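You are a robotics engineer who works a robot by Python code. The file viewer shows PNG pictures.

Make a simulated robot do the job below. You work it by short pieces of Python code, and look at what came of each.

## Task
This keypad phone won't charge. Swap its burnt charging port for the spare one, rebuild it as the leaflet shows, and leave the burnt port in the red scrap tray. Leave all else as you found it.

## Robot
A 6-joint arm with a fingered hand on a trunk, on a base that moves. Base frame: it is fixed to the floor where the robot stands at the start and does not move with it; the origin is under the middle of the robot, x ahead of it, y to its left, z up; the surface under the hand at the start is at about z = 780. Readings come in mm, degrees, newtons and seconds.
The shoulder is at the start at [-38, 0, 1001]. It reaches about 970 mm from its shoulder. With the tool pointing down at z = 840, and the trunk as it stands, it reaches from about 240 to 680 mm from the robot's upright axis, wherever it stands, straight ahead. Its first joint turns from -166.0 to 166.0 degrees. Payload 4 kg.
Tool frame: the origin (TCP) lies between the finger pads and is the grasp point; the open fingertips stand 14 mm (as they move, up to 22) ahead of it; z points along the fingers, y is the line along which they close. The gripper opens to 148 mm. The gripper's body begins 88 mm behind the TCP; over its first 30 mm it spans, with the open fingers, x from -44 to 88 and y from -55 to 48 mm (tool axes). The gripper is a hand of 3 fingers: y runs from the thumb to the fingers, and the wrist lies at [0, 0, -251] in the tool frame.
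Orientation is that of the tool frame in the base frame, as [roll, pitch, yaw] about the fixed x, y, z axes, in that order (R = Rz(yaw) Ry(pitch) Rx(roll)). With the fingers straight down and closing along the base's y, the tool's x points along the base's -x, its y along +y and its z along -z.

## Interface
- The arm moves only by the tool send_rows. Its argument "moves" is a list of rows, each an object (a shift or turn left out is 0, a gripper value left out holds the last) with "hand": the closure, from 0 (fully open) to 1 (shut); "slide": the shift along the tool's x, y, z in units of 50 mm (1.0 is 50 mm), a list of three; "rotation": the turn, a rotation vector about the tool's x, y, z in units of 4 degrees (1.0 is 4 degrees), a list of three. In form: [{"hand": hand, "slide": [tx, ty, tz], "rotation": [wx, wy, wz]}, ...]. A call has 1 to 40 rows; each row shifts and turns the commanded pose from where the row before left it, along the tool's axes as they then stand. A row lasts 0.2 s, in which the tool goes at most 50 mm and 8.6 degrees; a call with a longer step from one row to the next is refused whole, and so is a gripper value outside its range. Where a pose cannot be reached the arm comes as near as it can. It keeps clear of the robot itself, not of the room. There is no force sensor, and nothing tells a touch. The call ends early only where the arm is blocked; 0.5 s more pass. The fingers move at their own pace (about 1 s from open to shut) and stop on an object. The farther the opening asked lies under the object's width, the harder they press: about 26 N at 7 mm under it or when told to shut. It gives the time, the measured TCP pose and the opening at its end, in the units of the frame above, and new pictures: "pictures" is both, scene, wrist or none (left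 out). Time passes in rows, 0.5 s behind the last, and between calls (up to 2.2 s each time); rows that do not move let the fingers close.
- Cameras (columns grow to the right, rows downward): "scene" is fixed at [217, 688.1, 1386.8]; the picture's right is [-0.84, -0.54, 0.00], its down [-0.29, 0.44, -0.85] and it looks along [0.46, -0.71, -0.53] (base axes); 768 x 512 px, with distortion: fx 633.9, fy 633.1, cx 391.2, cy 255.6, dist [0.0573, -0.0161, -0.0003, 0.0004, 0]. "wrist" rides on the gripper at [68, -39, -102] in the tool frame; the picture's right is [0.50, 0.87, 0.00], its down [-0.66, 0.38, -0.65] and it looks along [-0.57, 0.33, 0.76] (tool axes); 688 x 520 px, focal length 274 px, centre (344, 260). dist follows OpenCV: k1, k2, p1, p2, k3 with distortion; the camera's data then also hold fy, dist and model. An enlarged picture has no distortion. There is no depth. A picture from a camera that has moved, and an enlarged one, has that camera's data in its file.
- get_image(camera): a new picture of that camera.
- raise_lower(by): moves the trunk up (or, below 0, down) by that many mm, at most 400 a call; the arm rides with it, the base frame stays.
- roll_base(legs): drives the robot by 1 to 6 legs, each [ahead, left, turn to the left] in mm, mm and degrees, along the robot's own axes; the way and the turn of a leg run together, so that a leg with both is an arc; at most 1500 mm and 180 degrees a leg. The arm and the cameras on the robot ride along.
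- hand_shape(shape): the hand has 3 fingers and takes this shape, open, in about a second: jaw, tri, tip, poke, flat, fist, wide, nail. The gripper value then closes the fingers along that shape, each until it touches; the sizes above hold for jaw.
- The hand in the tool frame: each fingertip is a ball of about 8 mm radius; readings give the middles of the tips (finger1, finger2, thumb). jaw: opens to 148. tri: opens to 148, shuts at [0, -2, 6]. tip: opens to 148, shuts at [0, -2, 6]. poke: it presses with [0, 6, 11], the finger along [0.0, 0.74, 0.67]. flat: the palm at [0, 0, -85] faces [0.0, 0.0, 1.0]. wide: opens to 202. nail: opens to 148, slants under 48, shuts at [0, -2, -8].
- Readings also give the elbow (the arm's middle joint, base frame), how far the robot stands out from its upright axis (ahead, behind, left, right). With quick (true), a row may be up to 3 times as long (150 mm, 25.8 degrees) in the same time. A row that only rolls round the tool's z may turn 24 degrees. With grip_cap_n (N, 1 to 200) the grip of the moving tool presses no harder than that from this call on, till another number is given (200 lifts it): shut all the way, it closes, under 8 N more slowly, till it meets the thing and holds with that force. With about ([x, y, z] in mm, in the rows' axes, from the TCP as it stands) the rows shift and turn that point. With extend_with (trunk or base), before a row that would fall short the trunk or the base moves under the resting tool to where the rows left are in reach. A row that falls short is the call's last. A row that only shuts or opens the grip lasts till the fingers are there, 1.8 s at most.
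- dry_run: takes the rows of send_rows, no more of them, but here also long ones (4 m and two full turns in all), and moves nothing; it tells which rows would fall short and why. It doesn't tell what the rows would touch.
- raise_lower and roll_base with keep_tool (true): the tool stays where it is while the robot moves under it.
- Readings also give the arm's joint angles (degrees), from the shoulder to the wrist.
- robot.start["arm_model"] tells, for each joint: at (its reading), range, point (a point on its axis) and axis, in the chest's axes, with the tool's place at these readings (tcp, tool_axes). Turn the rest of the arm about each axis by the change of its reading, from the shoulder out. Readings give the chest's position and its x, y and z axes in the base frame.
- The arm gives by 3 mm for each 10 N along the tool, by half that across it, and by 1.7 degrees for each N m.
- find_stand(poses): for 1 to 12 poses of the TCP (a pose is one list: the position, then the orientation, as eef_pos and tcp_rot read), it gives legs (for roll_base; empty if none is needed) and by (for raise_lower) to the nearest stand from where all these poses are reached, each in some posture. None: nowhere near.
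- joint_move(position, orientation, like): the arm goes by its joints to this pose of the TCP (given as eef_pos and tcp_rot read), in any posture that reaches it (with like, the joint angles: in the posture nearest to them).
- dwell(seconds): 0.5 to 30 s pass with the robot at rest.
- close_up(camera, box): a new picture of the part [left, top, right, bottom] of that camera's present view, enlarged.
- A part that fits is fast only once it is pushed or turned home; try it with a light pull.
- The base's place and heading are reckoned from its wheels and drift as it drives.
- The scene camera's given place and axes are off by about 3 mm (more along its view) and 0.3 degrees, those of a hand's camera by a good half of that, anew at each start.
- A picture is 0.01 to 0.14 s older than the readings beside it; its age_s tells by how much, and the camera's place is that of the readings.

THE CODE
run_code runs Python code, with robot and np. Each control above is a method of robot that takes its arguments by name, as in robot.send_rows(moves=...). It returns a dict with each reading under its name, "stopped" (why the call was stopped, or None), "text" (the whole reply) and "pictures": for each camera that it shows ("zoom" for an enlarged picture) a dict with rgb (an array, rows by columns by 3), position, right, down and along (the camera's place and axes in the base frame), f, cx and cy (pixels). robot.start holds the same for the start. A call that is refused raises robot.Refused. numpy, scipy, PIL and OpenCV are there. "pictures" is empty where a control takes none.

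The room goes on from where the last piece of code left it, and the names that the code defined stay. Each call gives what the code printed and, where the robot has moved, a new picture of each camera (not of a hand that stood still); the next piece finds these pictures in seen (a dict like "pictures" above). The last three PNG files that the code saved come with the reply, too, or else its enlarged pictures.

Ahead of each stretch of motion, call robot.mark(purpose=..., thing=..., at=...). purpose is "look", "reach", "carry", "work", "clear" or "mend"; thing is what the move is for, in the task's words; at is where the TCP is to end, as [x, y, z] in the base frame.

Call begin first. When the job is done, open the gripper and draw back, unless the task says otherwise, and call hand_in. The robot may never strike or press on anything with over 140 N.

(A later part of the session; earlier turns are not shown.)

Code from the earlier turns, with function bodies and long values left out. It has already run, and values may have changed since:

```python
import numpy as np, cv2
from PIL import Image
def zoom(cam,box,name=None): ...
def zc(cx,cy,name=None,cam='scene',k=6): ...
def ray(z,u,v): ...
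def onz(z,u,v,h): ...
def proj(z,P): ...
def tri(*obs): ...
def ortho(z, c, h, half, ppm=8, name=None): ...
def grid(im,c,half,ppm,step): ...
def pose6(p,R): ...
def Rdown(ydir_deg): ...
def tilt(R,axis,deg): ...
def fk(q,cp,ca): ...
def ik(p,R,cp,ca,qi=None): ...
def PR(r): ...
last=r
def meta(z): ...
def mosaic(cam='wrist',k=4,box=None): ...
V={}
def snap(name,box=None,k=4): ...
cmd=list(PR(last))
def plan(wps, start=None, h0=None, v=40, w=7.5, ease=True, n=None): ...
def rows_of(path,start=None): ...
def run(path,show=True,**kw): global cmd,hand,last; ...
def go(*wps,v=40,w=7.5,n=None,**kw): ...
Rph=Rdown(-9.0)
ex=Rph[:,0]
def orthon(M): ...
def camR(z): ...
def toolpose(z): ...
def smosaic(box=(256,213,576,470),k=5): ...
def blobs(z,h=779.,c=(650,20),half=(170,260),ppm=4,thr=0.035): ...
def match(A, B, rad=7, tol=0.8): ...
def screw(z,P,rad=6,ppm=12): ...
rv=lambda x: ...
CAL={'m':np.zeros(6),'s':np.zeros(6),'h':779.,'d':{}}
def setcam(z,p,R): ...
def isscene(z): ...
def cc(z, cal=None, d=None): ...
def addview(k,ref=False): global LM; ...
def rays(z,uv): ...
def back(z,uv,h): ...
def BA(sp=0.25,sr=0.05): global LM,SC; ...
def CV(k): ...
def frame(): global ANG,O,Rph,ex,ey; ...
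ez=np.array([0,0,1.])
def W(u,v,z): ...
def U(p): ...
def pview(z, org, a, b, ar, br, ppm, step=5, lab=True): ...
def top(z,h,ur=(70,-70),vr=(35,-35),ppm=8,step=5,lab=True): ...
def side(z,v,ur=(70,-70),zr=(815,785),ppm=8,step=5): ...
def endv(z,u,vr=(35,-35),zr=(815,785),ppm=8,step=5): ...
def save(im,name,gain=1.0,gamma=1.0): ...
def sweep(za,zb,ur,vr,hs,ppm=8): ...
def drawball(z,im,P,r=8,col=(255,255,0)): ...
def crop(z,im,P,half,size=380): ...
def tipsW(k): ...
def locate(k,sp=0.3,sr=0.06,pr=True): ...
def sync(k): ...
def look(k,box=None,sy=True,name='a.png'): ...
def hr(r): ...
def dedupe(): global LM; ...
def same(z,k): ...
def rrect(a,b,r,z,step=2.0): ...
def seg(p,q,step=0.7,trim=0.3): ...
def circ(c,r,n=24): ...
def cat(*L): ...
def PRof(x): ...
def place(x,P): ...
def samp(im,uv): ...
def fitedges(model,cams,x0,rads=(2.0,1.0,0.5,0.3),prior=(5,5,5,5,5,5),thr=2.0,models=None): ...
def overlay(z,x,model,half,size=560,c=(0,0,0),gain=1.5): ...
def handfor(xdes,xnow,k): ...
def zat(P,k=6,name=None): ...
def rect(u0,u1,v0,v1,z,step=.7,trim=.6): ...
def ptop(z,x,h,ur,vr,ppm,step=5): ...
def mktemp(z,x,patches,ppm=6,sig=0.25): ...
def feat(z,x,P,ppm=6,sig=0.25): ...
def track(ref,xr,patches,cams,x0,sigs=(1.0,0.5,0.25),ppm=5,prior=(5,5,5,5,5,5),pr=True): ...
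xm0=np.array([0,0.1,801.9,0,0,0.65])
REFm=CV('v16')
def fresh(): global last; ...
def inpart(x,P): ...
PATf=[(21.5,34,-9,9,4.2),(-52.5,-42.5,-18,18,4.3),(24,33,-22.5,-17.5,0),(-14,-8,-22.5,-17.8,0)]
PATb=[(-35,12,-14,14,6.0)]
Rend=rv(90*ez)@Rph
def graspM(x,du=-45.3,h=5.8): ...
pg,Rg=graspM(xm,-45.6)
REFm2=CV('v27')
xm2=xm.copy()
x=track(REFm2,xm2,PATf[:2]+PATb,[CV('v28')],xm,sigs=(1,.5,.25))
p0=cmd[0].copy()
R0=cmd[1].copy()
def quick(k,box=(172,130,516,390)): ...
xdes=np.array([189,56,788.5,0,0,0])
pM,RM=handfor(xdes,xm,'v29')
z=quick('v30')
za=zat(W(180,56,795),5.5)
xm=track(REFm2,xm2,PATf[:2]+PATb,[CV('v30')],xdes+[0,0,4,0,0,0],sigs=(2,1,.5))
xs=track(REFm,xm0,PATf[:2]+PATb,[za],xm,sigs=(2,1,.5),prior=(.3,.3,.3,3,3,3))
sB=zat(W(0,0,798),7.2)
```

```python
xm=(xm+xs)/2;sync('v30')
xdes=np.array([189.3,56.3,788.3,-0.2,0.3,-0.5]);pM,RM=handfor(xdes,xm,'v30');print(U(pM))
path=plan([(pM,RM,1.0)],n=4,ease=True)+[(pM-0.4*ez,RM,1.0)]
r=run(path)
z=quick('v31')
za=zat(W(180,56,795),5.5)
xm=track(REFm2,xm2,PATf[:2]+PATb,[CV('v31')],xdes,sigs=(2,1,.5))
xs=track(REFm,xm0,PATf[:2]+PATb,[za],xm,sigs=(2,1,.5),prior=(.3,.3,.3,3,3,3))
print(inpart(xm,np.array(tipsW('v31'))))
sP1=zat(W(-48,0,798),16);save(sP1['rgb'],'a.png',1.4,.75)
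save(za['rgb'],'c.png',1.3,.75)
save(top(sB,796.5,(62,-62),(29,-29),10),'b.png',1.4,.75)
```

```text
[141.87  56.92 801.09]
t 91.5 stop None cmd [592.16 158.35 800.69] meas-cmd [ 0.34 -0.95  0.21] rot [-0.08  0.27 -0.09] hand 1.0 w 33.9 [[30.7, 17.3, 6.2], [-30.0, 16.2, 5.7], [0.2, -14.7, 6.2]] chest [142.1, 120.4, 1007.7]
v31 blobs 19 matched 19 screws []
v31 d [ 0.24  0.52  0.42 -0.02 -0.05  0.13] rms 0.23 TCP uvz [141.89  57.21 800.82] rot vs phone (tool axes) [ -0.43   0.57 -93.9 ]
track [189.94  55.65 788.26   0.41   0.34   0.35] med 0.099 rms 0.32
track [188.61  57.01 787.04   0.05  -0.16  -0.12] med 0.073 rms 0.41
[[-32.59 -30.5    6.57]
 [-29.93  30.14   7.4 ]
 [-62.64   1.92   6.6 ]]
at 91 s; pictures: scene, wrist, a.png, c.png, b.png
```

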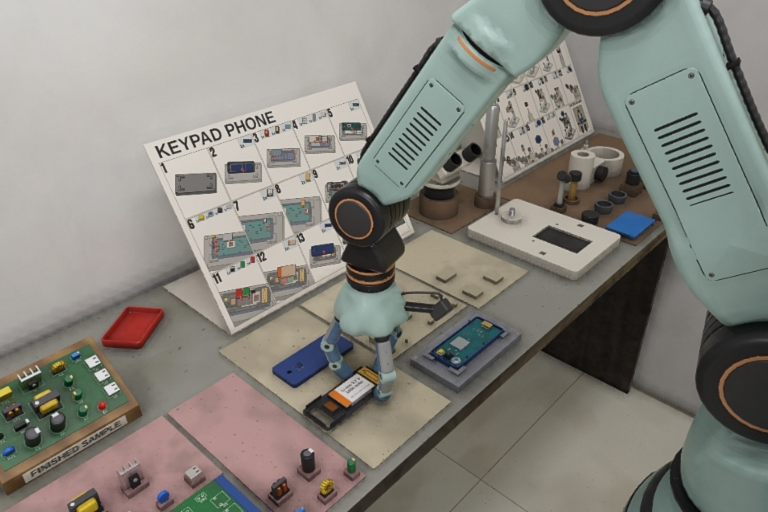

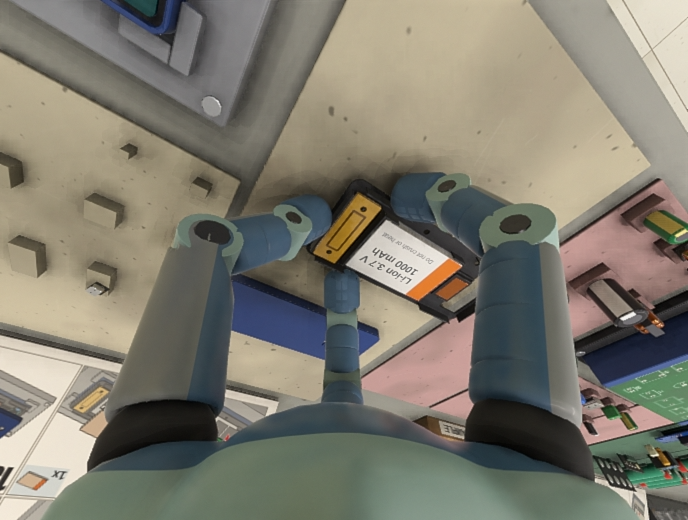

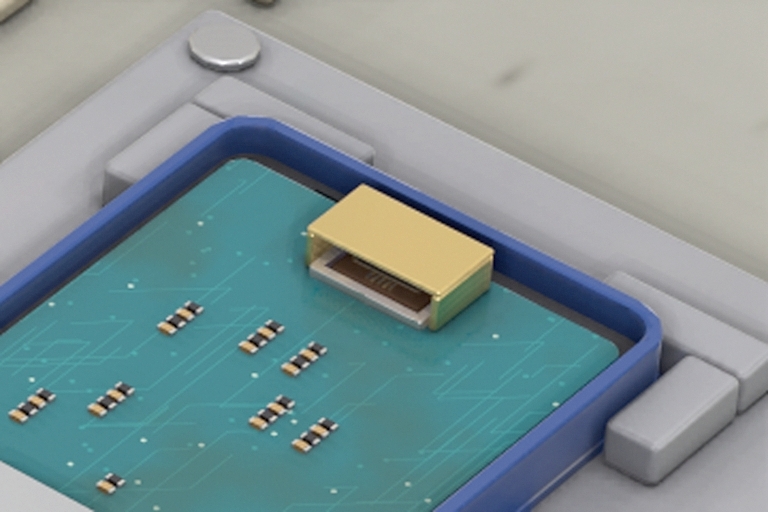

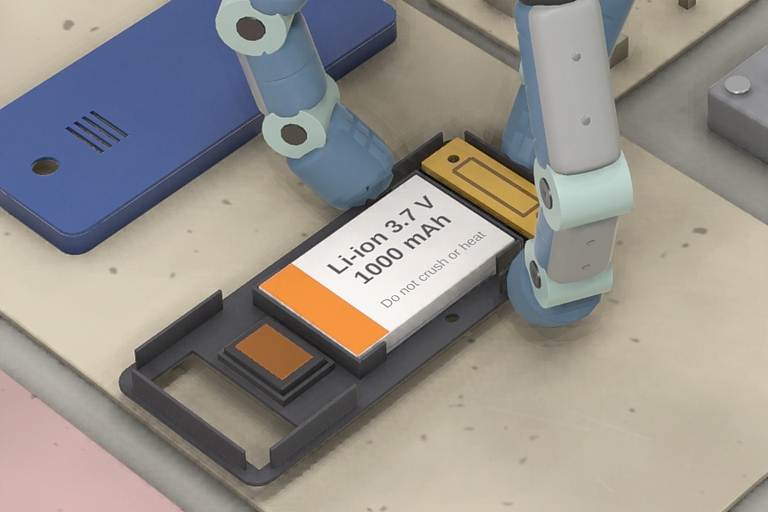

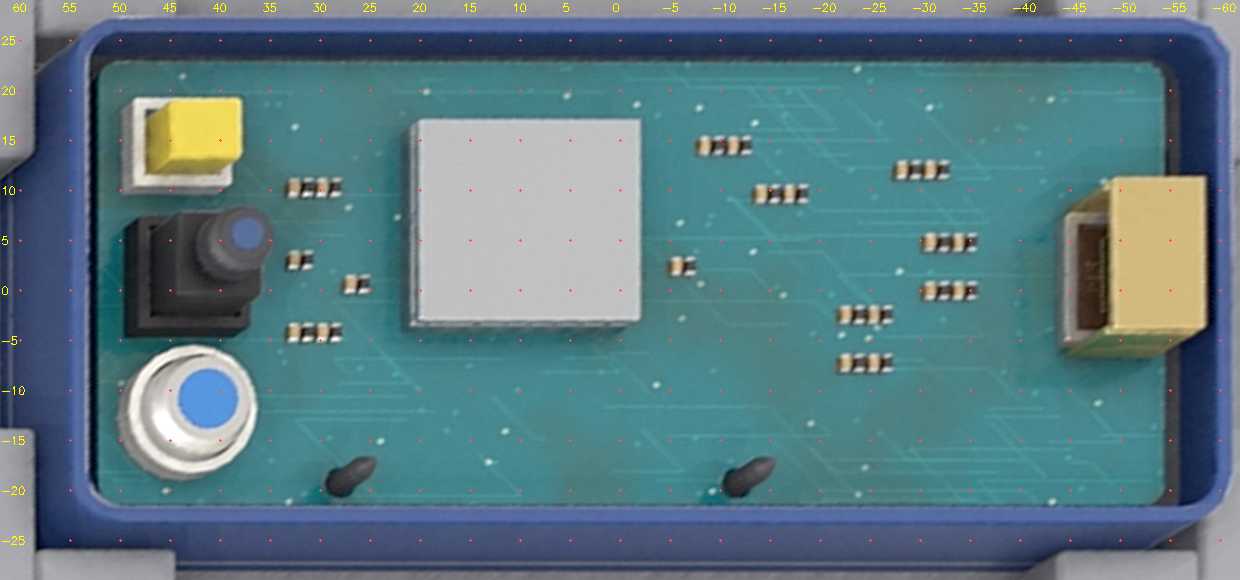

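```python
p0=cmd[0].copy();R0=cmd[1].copy()
robot.mark(purpose='clear',thing='midframe',at=list(W(110,45,835)))
r=run([(p0,R0,hr(41)),(p0,R0,hr(41))]+plan([(p0+22*ez,R0,hr(44),10),(W(115,48,838),Rend,hr(60),20)],start=(p0,R0),h0=hr(41)))
r=robot.hand_shape(shape='nail');last=r;hand=0.0;print(r['text'])
robot.mark(purpose='reach',thing='brass bracket over the charging port',at=list(W(-50,0,822)))
r=go((W(-40,3,840),Rend,0.66,35),(W(-50,0,822),Rend,0.76,12))
z=look('v32',sy=False)
print([U(P) for P in tipsW('v32')])
za=zat(W(-50,0,812),9);im=za['rgb'].copy()
for P in tipsW('v32'): drawball(za,im,P)
save(im,'c.png',1.4,.75)
zm=zat(W(185,56,790),6);xmid=track(REFm,xm0,PATf[:2]+PATb,[zm],[189.5,56,788.5,0,0,0],sigs=(2,1,.5),prior=(3,3,.01,.3,.3,3));save(zm['rgb'],'b.png',1.3,.75)
```

```text
t 94.6 stop None cmd [578.9  133.34 838.  ] meas-cmd [ 0.3  -1.24  0.2 ] rot [-0.1   0.02  0.27] hand 0.296 w 102.8 [[52.0, 30.4, 5.9], [-50.9, 29.7, 5.5], [0.3, -59.7, 6.3]] chest [142.2, 120.4, 1007.6]
clock: 95.5
eef_pos: [579.3, 132.3, 838.2]
tcp_rot: [-179.9, 0.0, 170.7]
grip_width: 144.4
shape: nail
fingertips: [[70.9, 40.9, 6.1], [-72.0, 40.5, 5.7], [0.1, -81.8, 6.5]]
joint angles: [-1.5, 9.0, 0.0, 122.0, -0.6, 37.7, -78.6]
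elbow: [337.4, 126.0, 1340.3]
trunk travel left (down, up): [-150.0, 167.0]
robot x, y, heading: [208.8, 121.2, 0.4]
stands out: [457.0, 316.0, 334.0, 260.0]
chest position: [142.2, 120.5, 1007.6]
chest axes: [[0.9806, 0.0035, -0.196], [-0.0036, 1.0, 0.0], [0.196, 0.0007, 0.9806]]
t 97.6 stop None cmd [504.15 -21.39 822.  ] meas-cmd [ 0.35 -0.81  1.9 ] rot [ 0.   -0.   -0.13] hand 0.76 w 47.6 [[23.1, 14.2, -7.9], [-24.0, 14.2, -7.7], [0.1, -30.2, -7.1]] chest [142.2, 120.5, 1007.6]
v32 blobs 141 matched 128 screws [0, 2, 3]
v32 d [ 0.02  0.33 -0.22  0.02 -0.05  0.01] rms 0.2 TCP uvz [-50.52  -0.11 822.28] rot vs phone (tool axes) [  0.04  -0.05 -89.9 ]
   true-cmd uvz [-0.52 -0.11  0.28] [ 0.06 -0.01  0.1 ]
[array([-36.28, -23.19, 830.16]), array([-36.36,  23.91, 829.96]), array([-80.72,  -0.27, 829.41])]
track [189.63  55.8  788.5    0.15  -0.02   0.08] med 0.059 rms 0.2
at 98 s; pictures: scene, wrist, a.png, c.png, b.png
```

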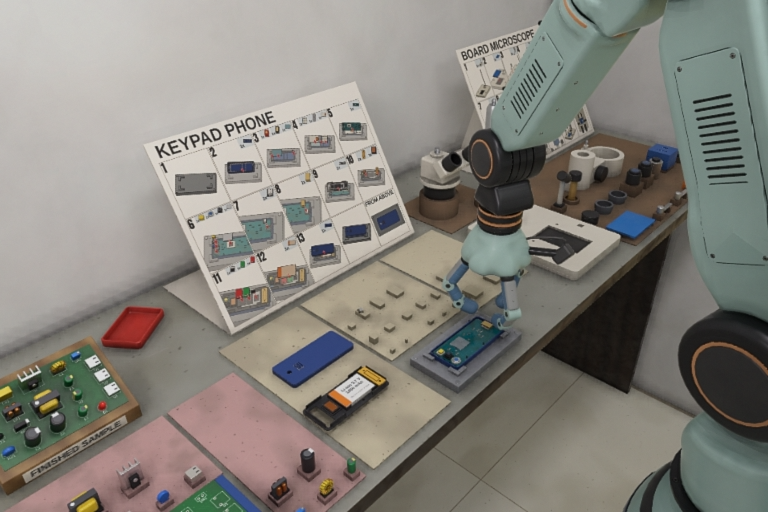

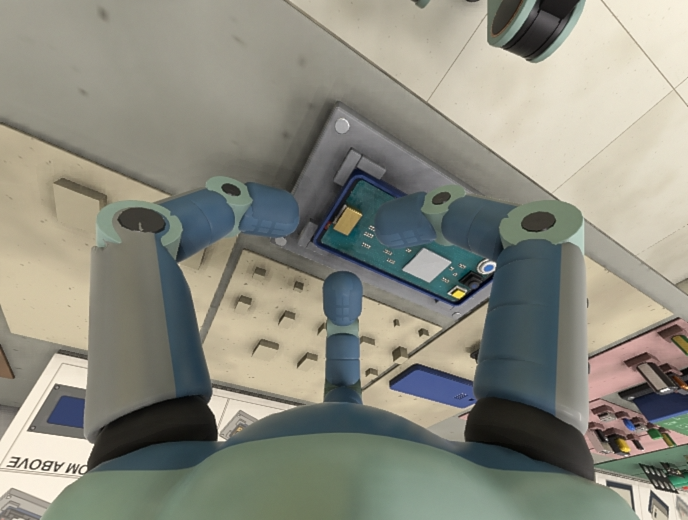

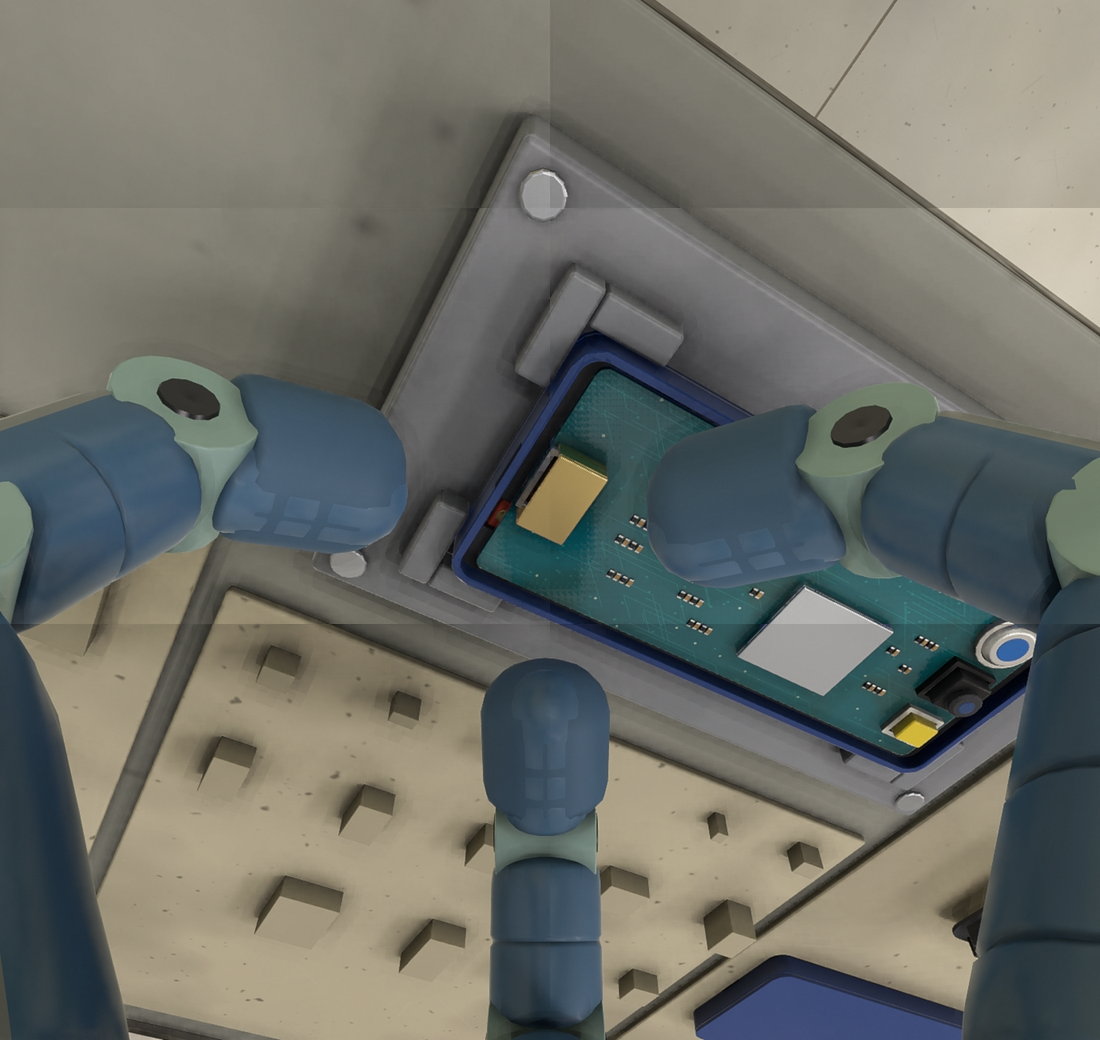

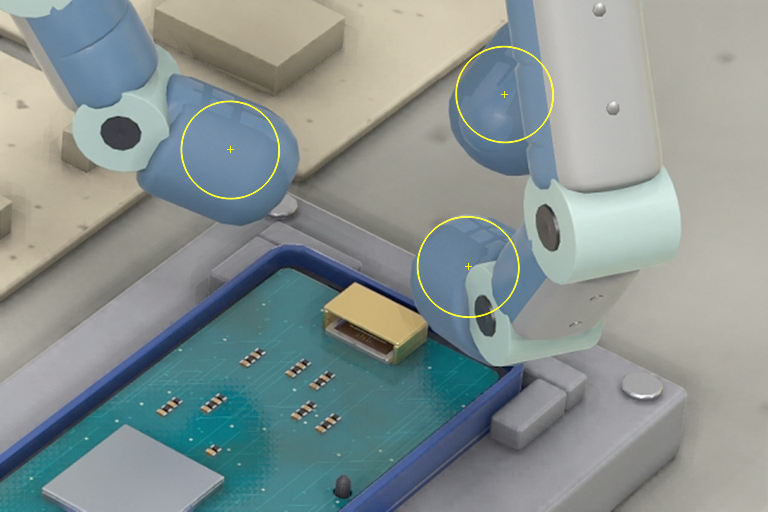

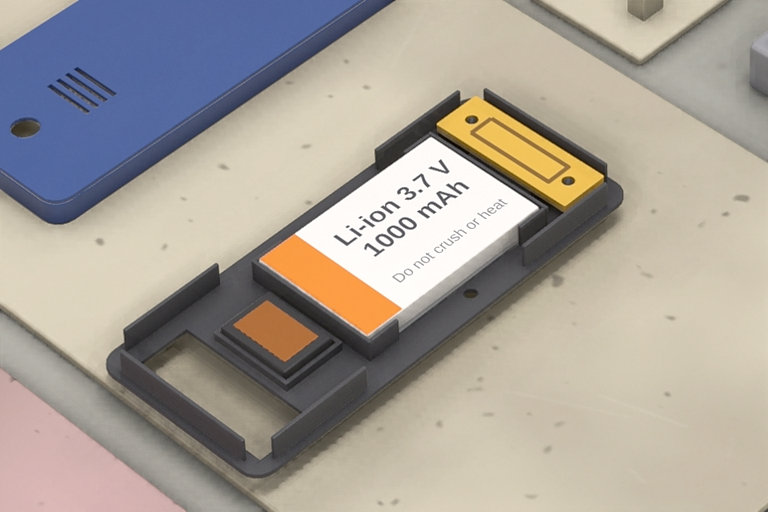

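```python
def wz(k,P,kk=6):
    z=CV(k);m=cc(meta(V[k]),CAL,CAL['d'][k]);m.update(f=274.2,cx=344.,cy=260.)
    u,v=proj(m,P)[0];w=688/kk/2;h=520/kk/2
    return same(zoom('wrist',[u-w,v-h,u+w,v+h]),k)
w1=wz('v32',W(-49,0,800),10);save(w1['rgb'],'a.png',1.8,.7)
z=CV('v32');hs=np.arange(795,806,.05)
print('board',sweep(z,sB,(-8,-34),(14,-10),hs),'shield',sweep(z,sB,(24,-4),(19,-7),hs),'bracket',sweep(w1,sP1,(-43,-55),(9,-9),hs,14))
save(np.hstack([top(c,801.9,(-38,-60),(14,-14),24,2) for c in (w1,sP1)]),'b.png',1.5,.7)
save(np.hstack([top(c,797.7,(-38,-60),(14,-14),24,2) for c in (w1,sP1)]),'c.png',1.8,.7)
```

```text
board (798.0, 0.64) shield (799.4, 0.86) bracket (802.0, 0.61)
at 98 s; pictures: a.png, b.png, c.png
```

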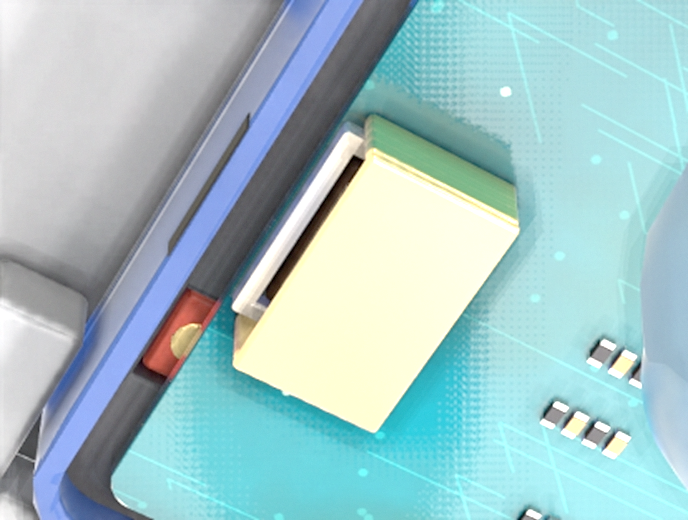

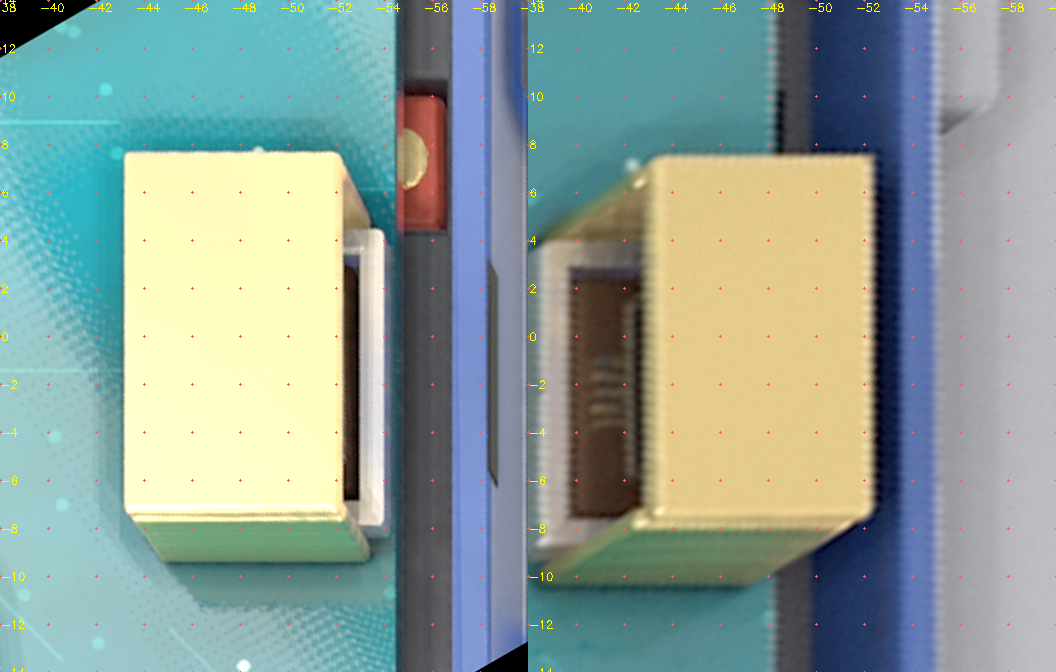

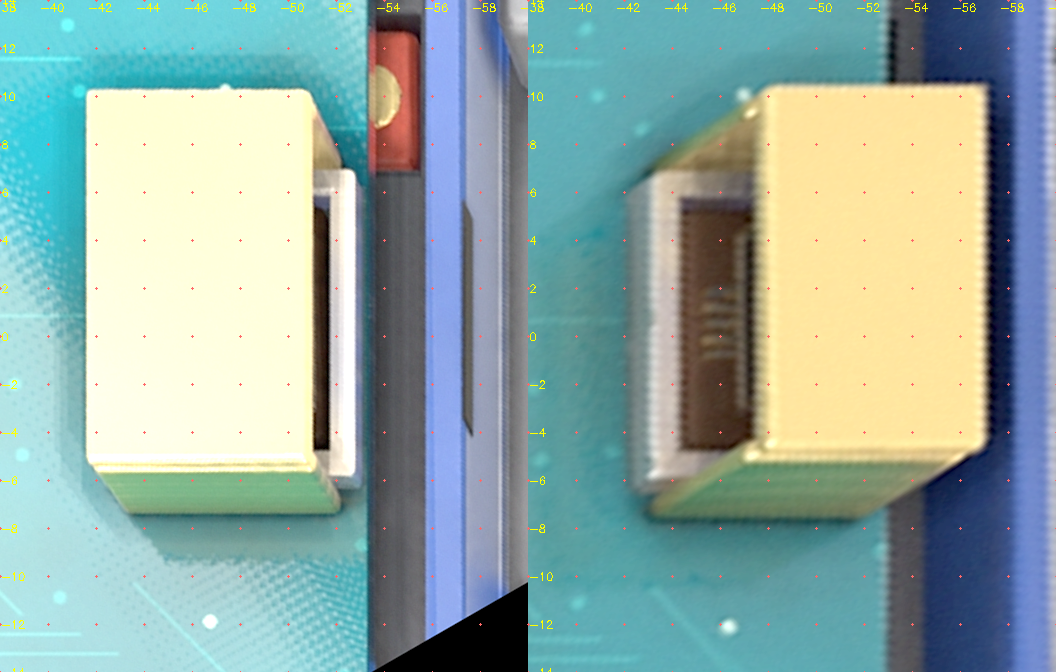

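```python
REFb=w1;REFb_s=sP1
sync('v32')
robot.mark(purpose='reach',thing='brass bracket over the charging port',at=list(W(-47.75,2,804.5)))
r=go((W(-47.75,2,815),Rph,0.82),(W(-47.75,2,807.5),Rph,0.825,4))
z=look('v33',sy=False)
print([U(P) for P in tipsW('v33')])
w2=wz('v33',W(-48,0,801),5);save(w2['rgb'],'b.png',1.4,.75)
za=zat(W(-48,0,804),13);im=za['rgb'].copy()
for P in tipsW('v33'): drawball(za,im,P)
save(im,'c.png',1.4,.75)
```

```text
t 101.6 stop None cmd [506.5  -19.51 807.5 ] meas-cmd [ 0.3  -0.59  0.2 ] rot [-0.08  0.12  0.17] hand 0.825 w 26.1 [[19.0, 11.0, -7.9], [-18.1, 10.9, -8.2], [-0.2, -21.4, -7.8]] chest [142.2, 120.5, 1007.6]
v33 blobs 122 matched 109 screws [3]
v33 d [ 0.72 -1.15 -0.12 -0.06  0.04  0.  ] rms 0.21 TCP uvz [-48.59   2.34 806.82] rot vs phone (tool axes) [ 0.22 -0.04 -0.26]
   true-cmd uvz [-0.84  0.34 -0.68] [ 0.22 -0.04 -0.26]
[array([-29.54,  13.29, 814.66]), array([-66.64,  13.36, 814.99]), array([-48.89, -19.03, 814.7 ])]
at 102 s; pictures: scene, wrist, a.png, b.png, c.png
```

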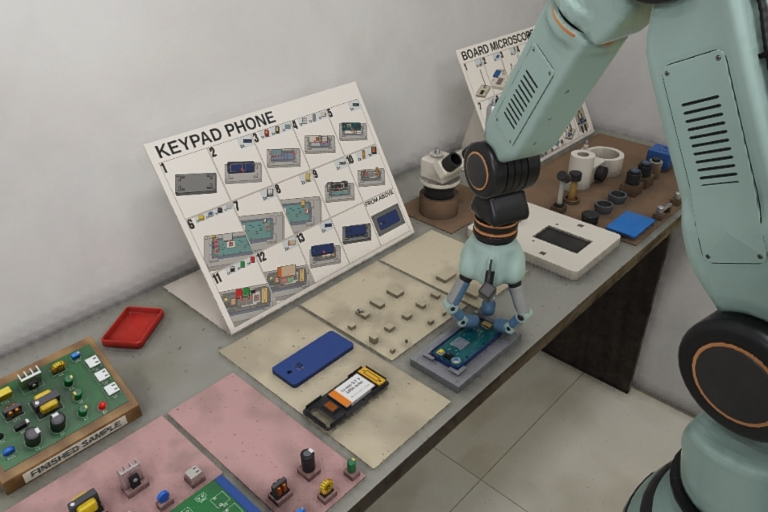

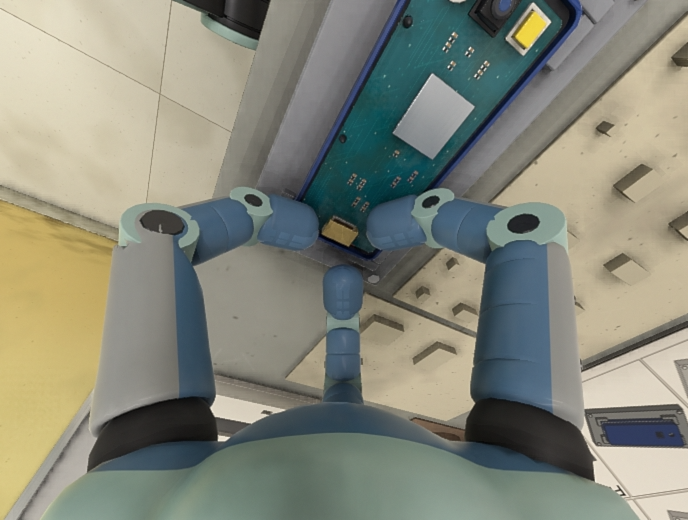

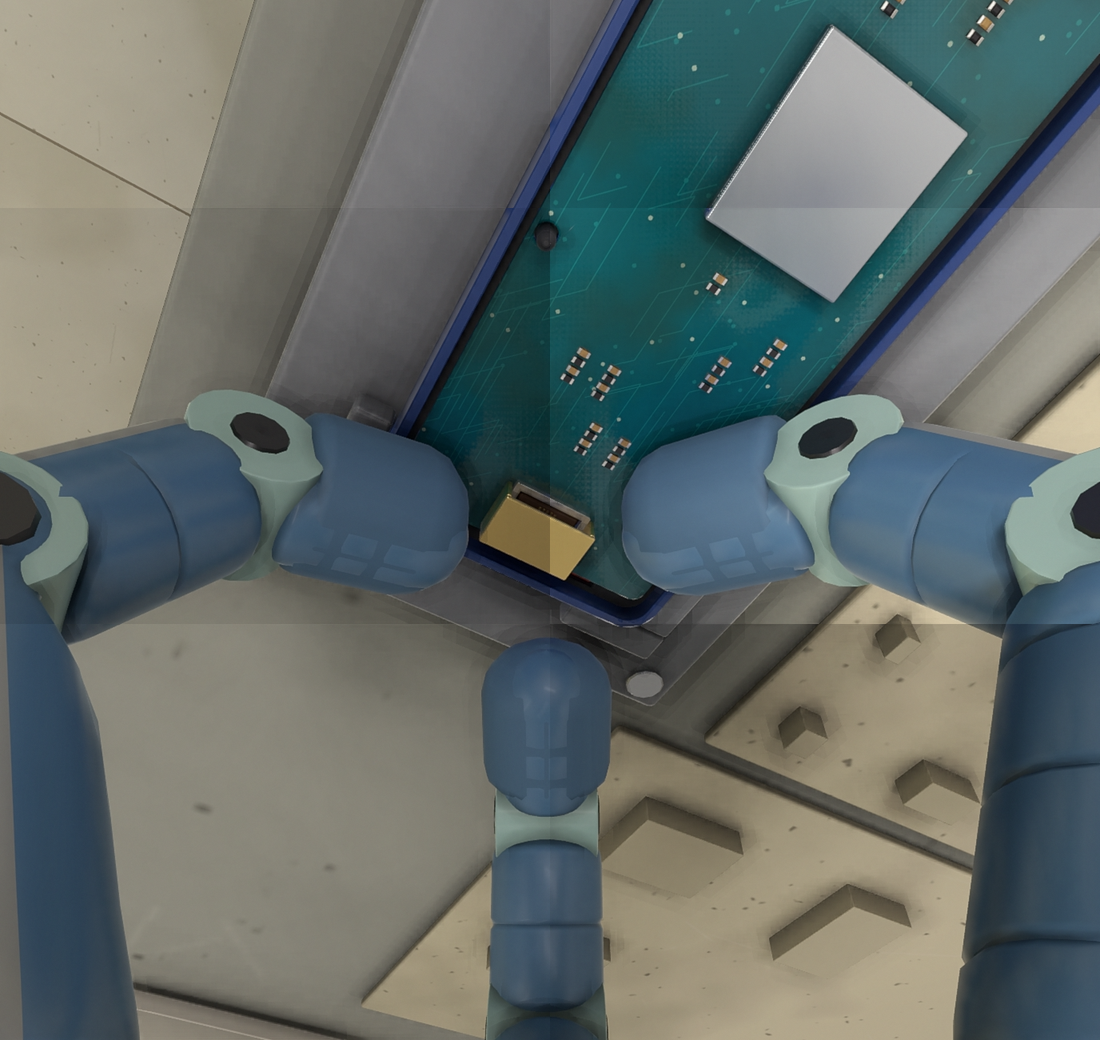

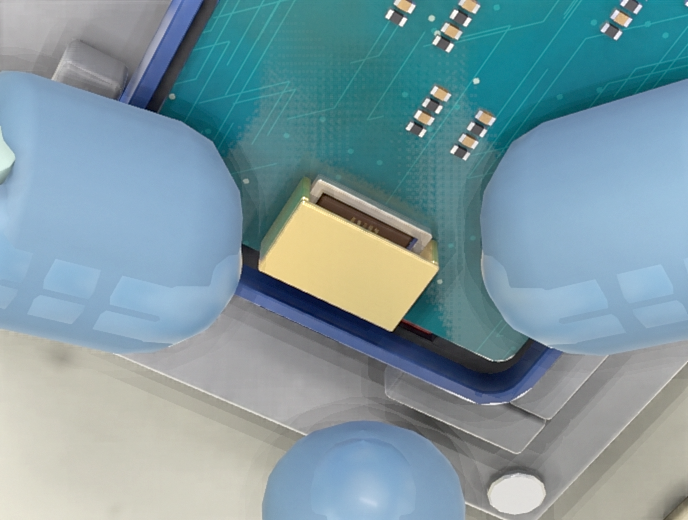

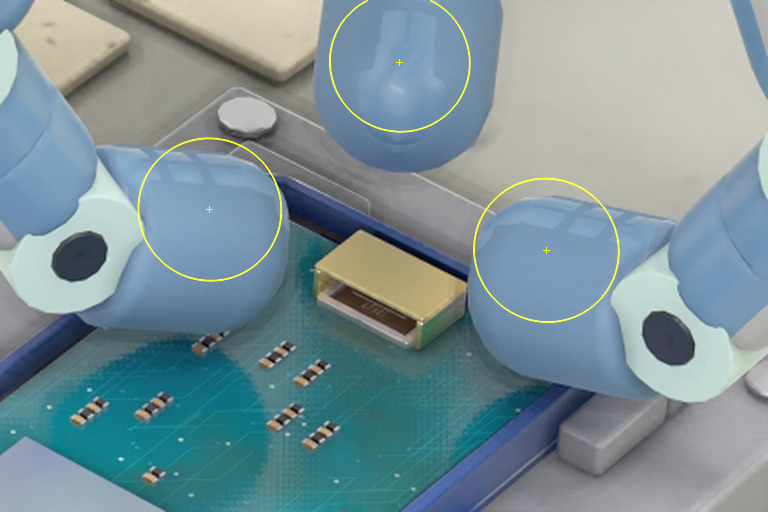

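```python
sync('v33')
r=run([(W(-47.75,2,zz),Rph,0.825) for zz in (805.8,804.7,803.6)])
z=look('v34',sy=False,name=None)
print([U(P) for P in tipsW('v34')])
w2=wz('v34',W(-48,0,801),5);save(w2['rgb'],'b.png',1.4,.75)
za=zat(W(-48,0,804),13);im=za['rgb'].copy()
for P in tipsW('v34'): drawball(za,im,P)
save(im,'c.png',1.4,.75)
```

```text
t 102.5 stop None cmd [506.5  -19.51 803.6 ] meas-cmd [-0.4   0.41  1.1 ] rot [ 0.06 -0.21 -0.33] hand 0.825 w 26.1 [[19.0, 11.0, -7.9], [-18.1, 10.9, -8.2], [-0.2, -21.4, -7.8]] chest [142.2, 120.5, 1007.6]
v34 blobs 121 matched 108 screws [3]
v34 d [-0.58 -0.32  0.22 -0.01  0.02  0.09] rms 0.23 TCP uvz [-47.87   2.18 803.67] rot vs phone (tool axes) [-0.16  0.3   0.25]
   true-cmd uvz [-0.12  0.18  0.07] [-0.16  0.3   0.25]
[array([-28.96,  13.24, 811.7 ]), array([-66.06,  12.98, 811.81]), array([-48.01, -19.24, 811.41])]
at 102 s; pictures: scene, wrist, b.png, c.png
```

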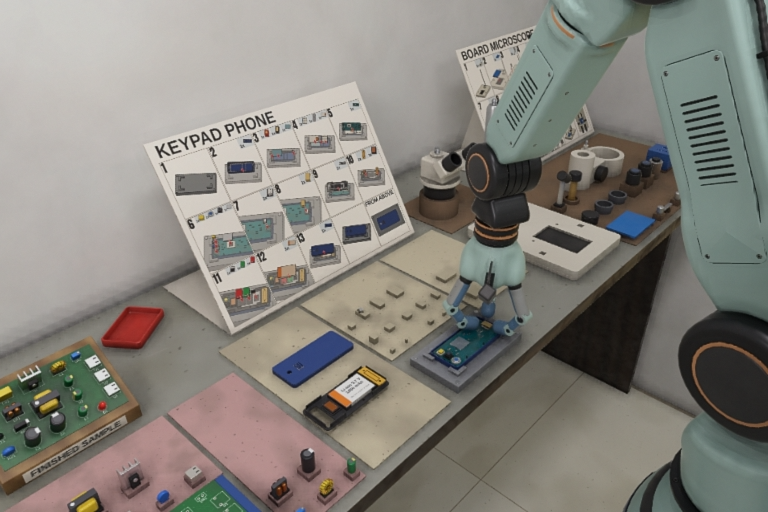

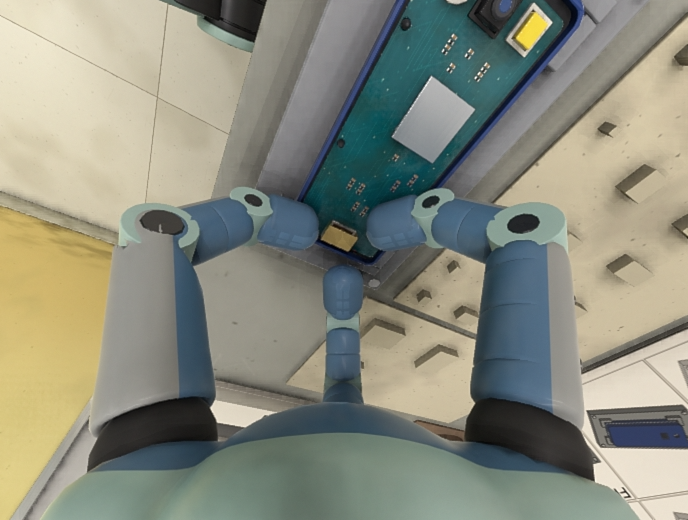

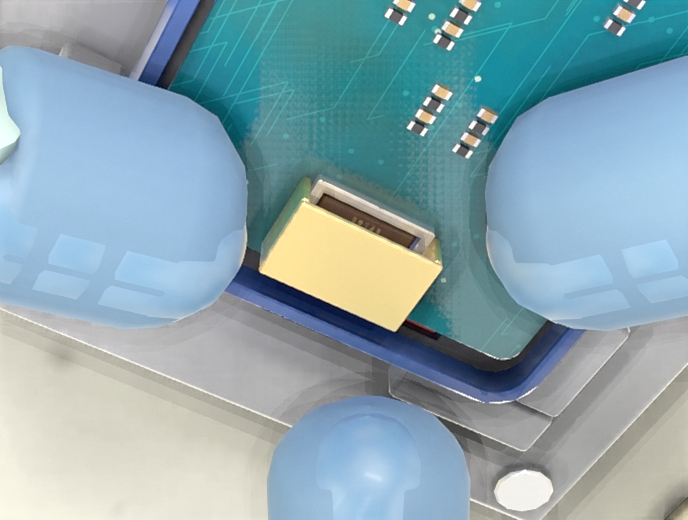

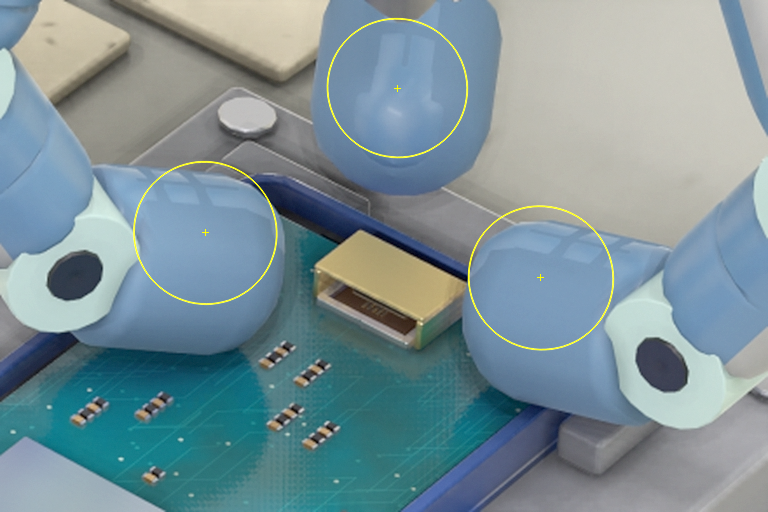

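```python
sync('v34')
r=run([(W(-47.75,2,zz),Rph,0.825) for zz in (802.6,801.6)])
z=look('v35',sy=False,name=None)
print([U(P) for P in tipsW('v35')])
w2=wz('v35',W(-48,0,801),5);save(w2['rgb'],'b.png',1.4,.75)
za=zat(W(-48,0,804),13);im=za['rgb'].copy()
for P in tipsW('v35'): drawball(za,im,P)
save(im,'c.png',1.4,.75)
```

```text
t 103.1 stop None cmd [506.5  -19.51 801.6 ] meas-cmd [0.1  0.01 0.6 ] rot [0.03 0.2  0.27] hand 0.825 w 26.1 [[19.0, 11.0, -7.9], [-18.1, 10.9, -8.2], [-0.2, -21.4, -7.8]] chest [142.2, 120.5, 1007.6]
v35 blobs 120 matched 106 screws [3]
v35 d [-0.09 -0.89 -0.29 -0.02 -0.01  0.03] rms 0.16 TCP uvz [-48.13   2.27 801.69] rot vs phone (tool axes) [ 0.22 -0.05 -0.29]
   true-cmd uvz [-0.38  0.27  0.09] [ 0.22 -0.05 -0.29]
[array([-29.07,  13.2 , 809.53]), array([-66.17,  13.29, 809.86]), array([-48.43, -19.1 , 809.57])]
at 103 s; pictures: scene, wrist, b.png, c.png
```

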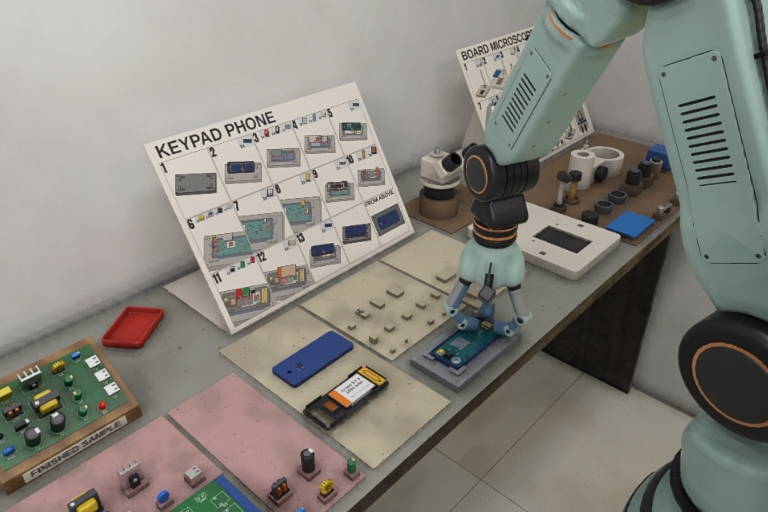

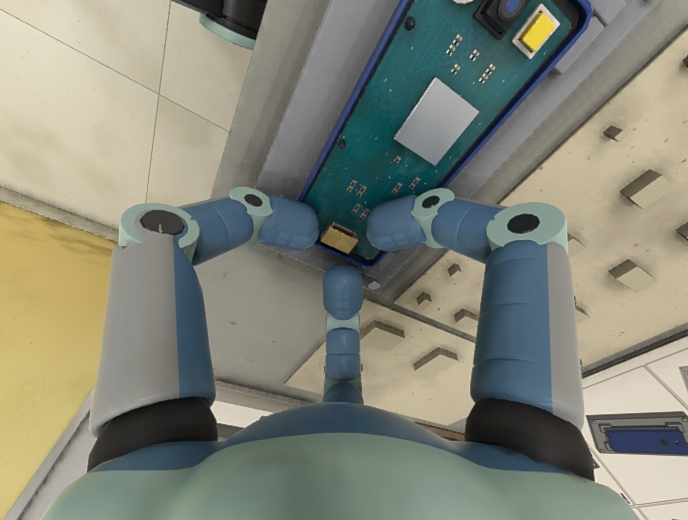

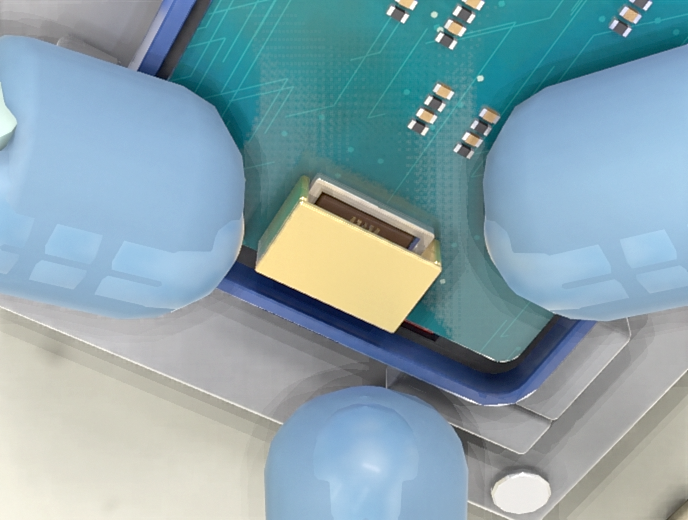

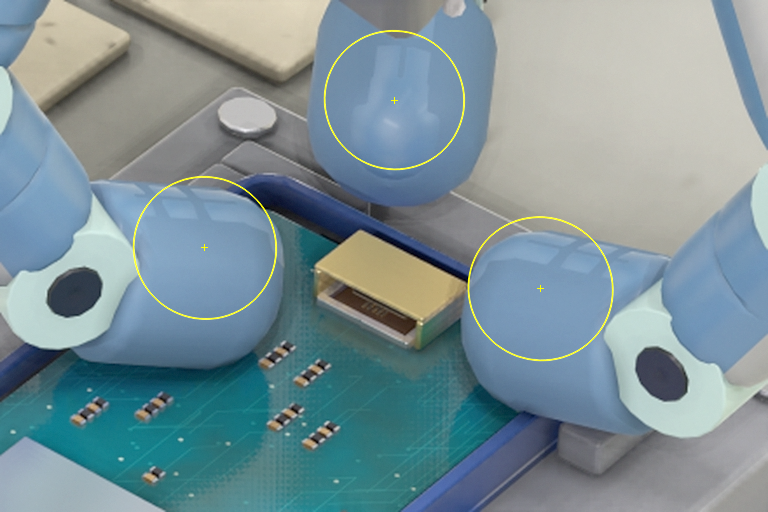

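```python
sync('v35');R0=cmd[1].copy()
r=run([(W(-47.85,2.1,zz),R0,0.825) for zz in (800.6,799.5)])
z=look('v36',sy=False,name=None)
print([U(P) for P in tipsW('v36')])
w2=wz('v36',W(-48,0,801),5);save(w2['rgb'],'b.png',1.4,.75)
za=zat(W(-48,0,804),13);im=za['rgb'].copy()
for P in tipsW('v36'): drawball(za,im,P)
save(im,'c.png',1.4,.75)
```

```text
t 103.6 stop None cmd [506.58 -19.62 799.5 ] meas-cmd [-0.68  1.32  2.1 ] rot [-0.05 -0.01 -0.13] hand 0.825 w 26.1 [[19.0, 11.0, -7.9], [-18.1, 10.9, -8.2], [-0.2, -21.4, -7.8]] chest [142.1, 120.5, 1007.6]
v36 blobs 119 matched 101 screws [3]
v36 d [ 1.93 -0.9  -0.45  0.09 -0.03  0.14] rms 0.21 TCP uvz [-47.66   1.78 800.05] rot vs phone (tool axes) [ 0.22 -0.04 -0.26]
   true-cmd uvz [ 0.19 -0.32  0.55] [0.   0.01 0.04]
[array([-28.6 ,  12.72, 807.89]), array([-65.7 ,  12.79, 808.22]), array([-47.95, -19.59, 807.93])]
at 104 s; pictures: scene, wrist, b.png, c.png
```

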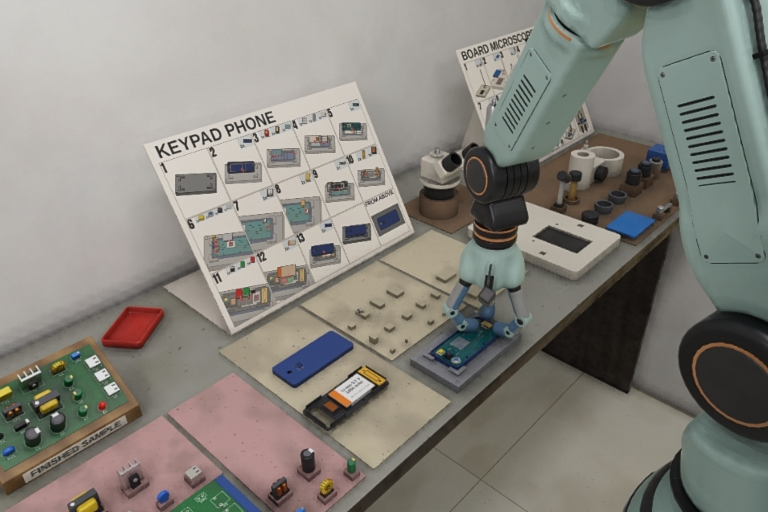

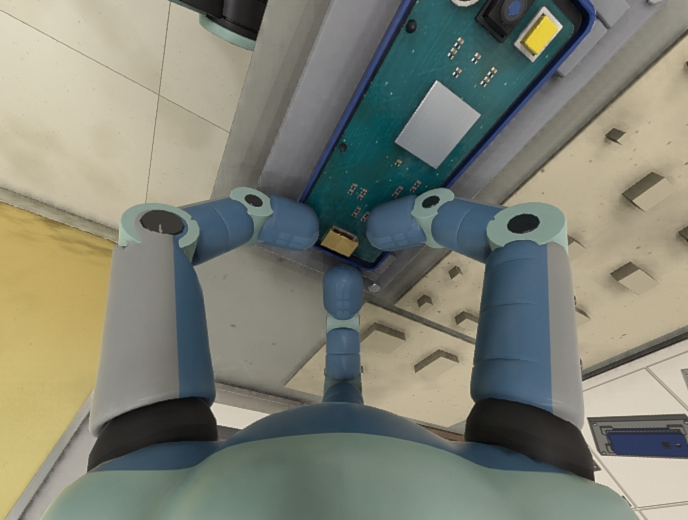

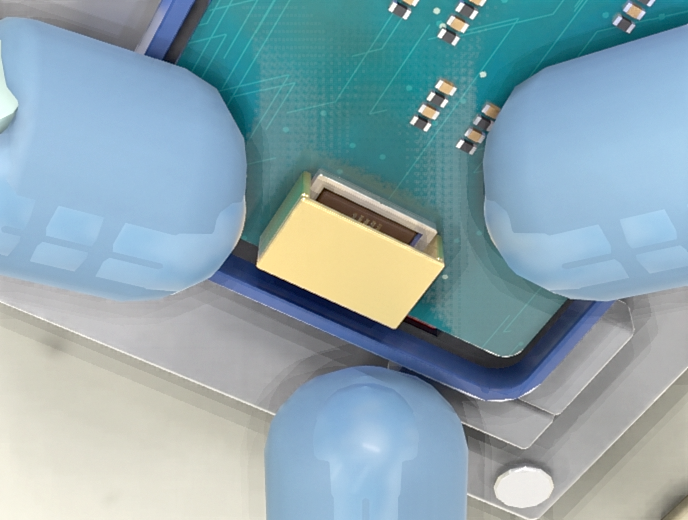

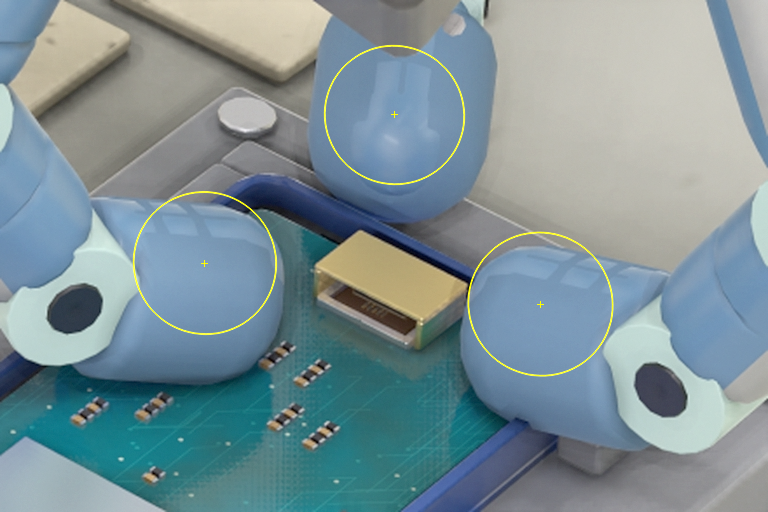

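```python
p0=cmd[0].copy();R0=cmd[1].copy()
r=run([(p0,R0,1.0)]*3,grip_cap_n=5)
z=look('v37',(344,0,688,390),sy=False,name=None)
print([U(P) for P in tipsW('v37')])
w2=wz('v37',W(-48,0,801),7);save(w2['rgb'],'b.png',1.4,.75)
za=zat(W(-48,0,804),14);im=za['rgb'].copy()
for P in tipsW('v37'): drawball(za,im,P)
save(im,'c.png',1.4,.75)
```

```text
t 105.3 stop None cmd [506.58 -19.62 799.5 ] meas-cmd [-0.68  1.62  1.8 ] rot [-0.05 -0.01 -0.13] hand 1.0 w 14.1 [[10.4, 6.6, -8.8], [-16.4, 8.8, -8.3], [-0.3, -14.5, -8.9]] chest [142.1, 120.4, 1007.6]
v37 blobs 80 matched 67 screws [3]
v37 d [ 1.93 -0.9  -0.47  0.09 -0.03  0.13] rms 0.24 TCP uvz [-47.43   1.63 799.77] rot vs phone (tool axes) [ 0.2  -0.06 -0.22]
   true-cmd uvz [ 0.42 -0.47  0.27] [-0.02 -0.01  0.07]
[array([-37.  ,   8.22, 808.53]), array([-63.79,  10.53, 808.06]), array([-47.78, -12.83, 808.72])]
at 105 s; pictures: scene, wrist, b.png, c.png
```

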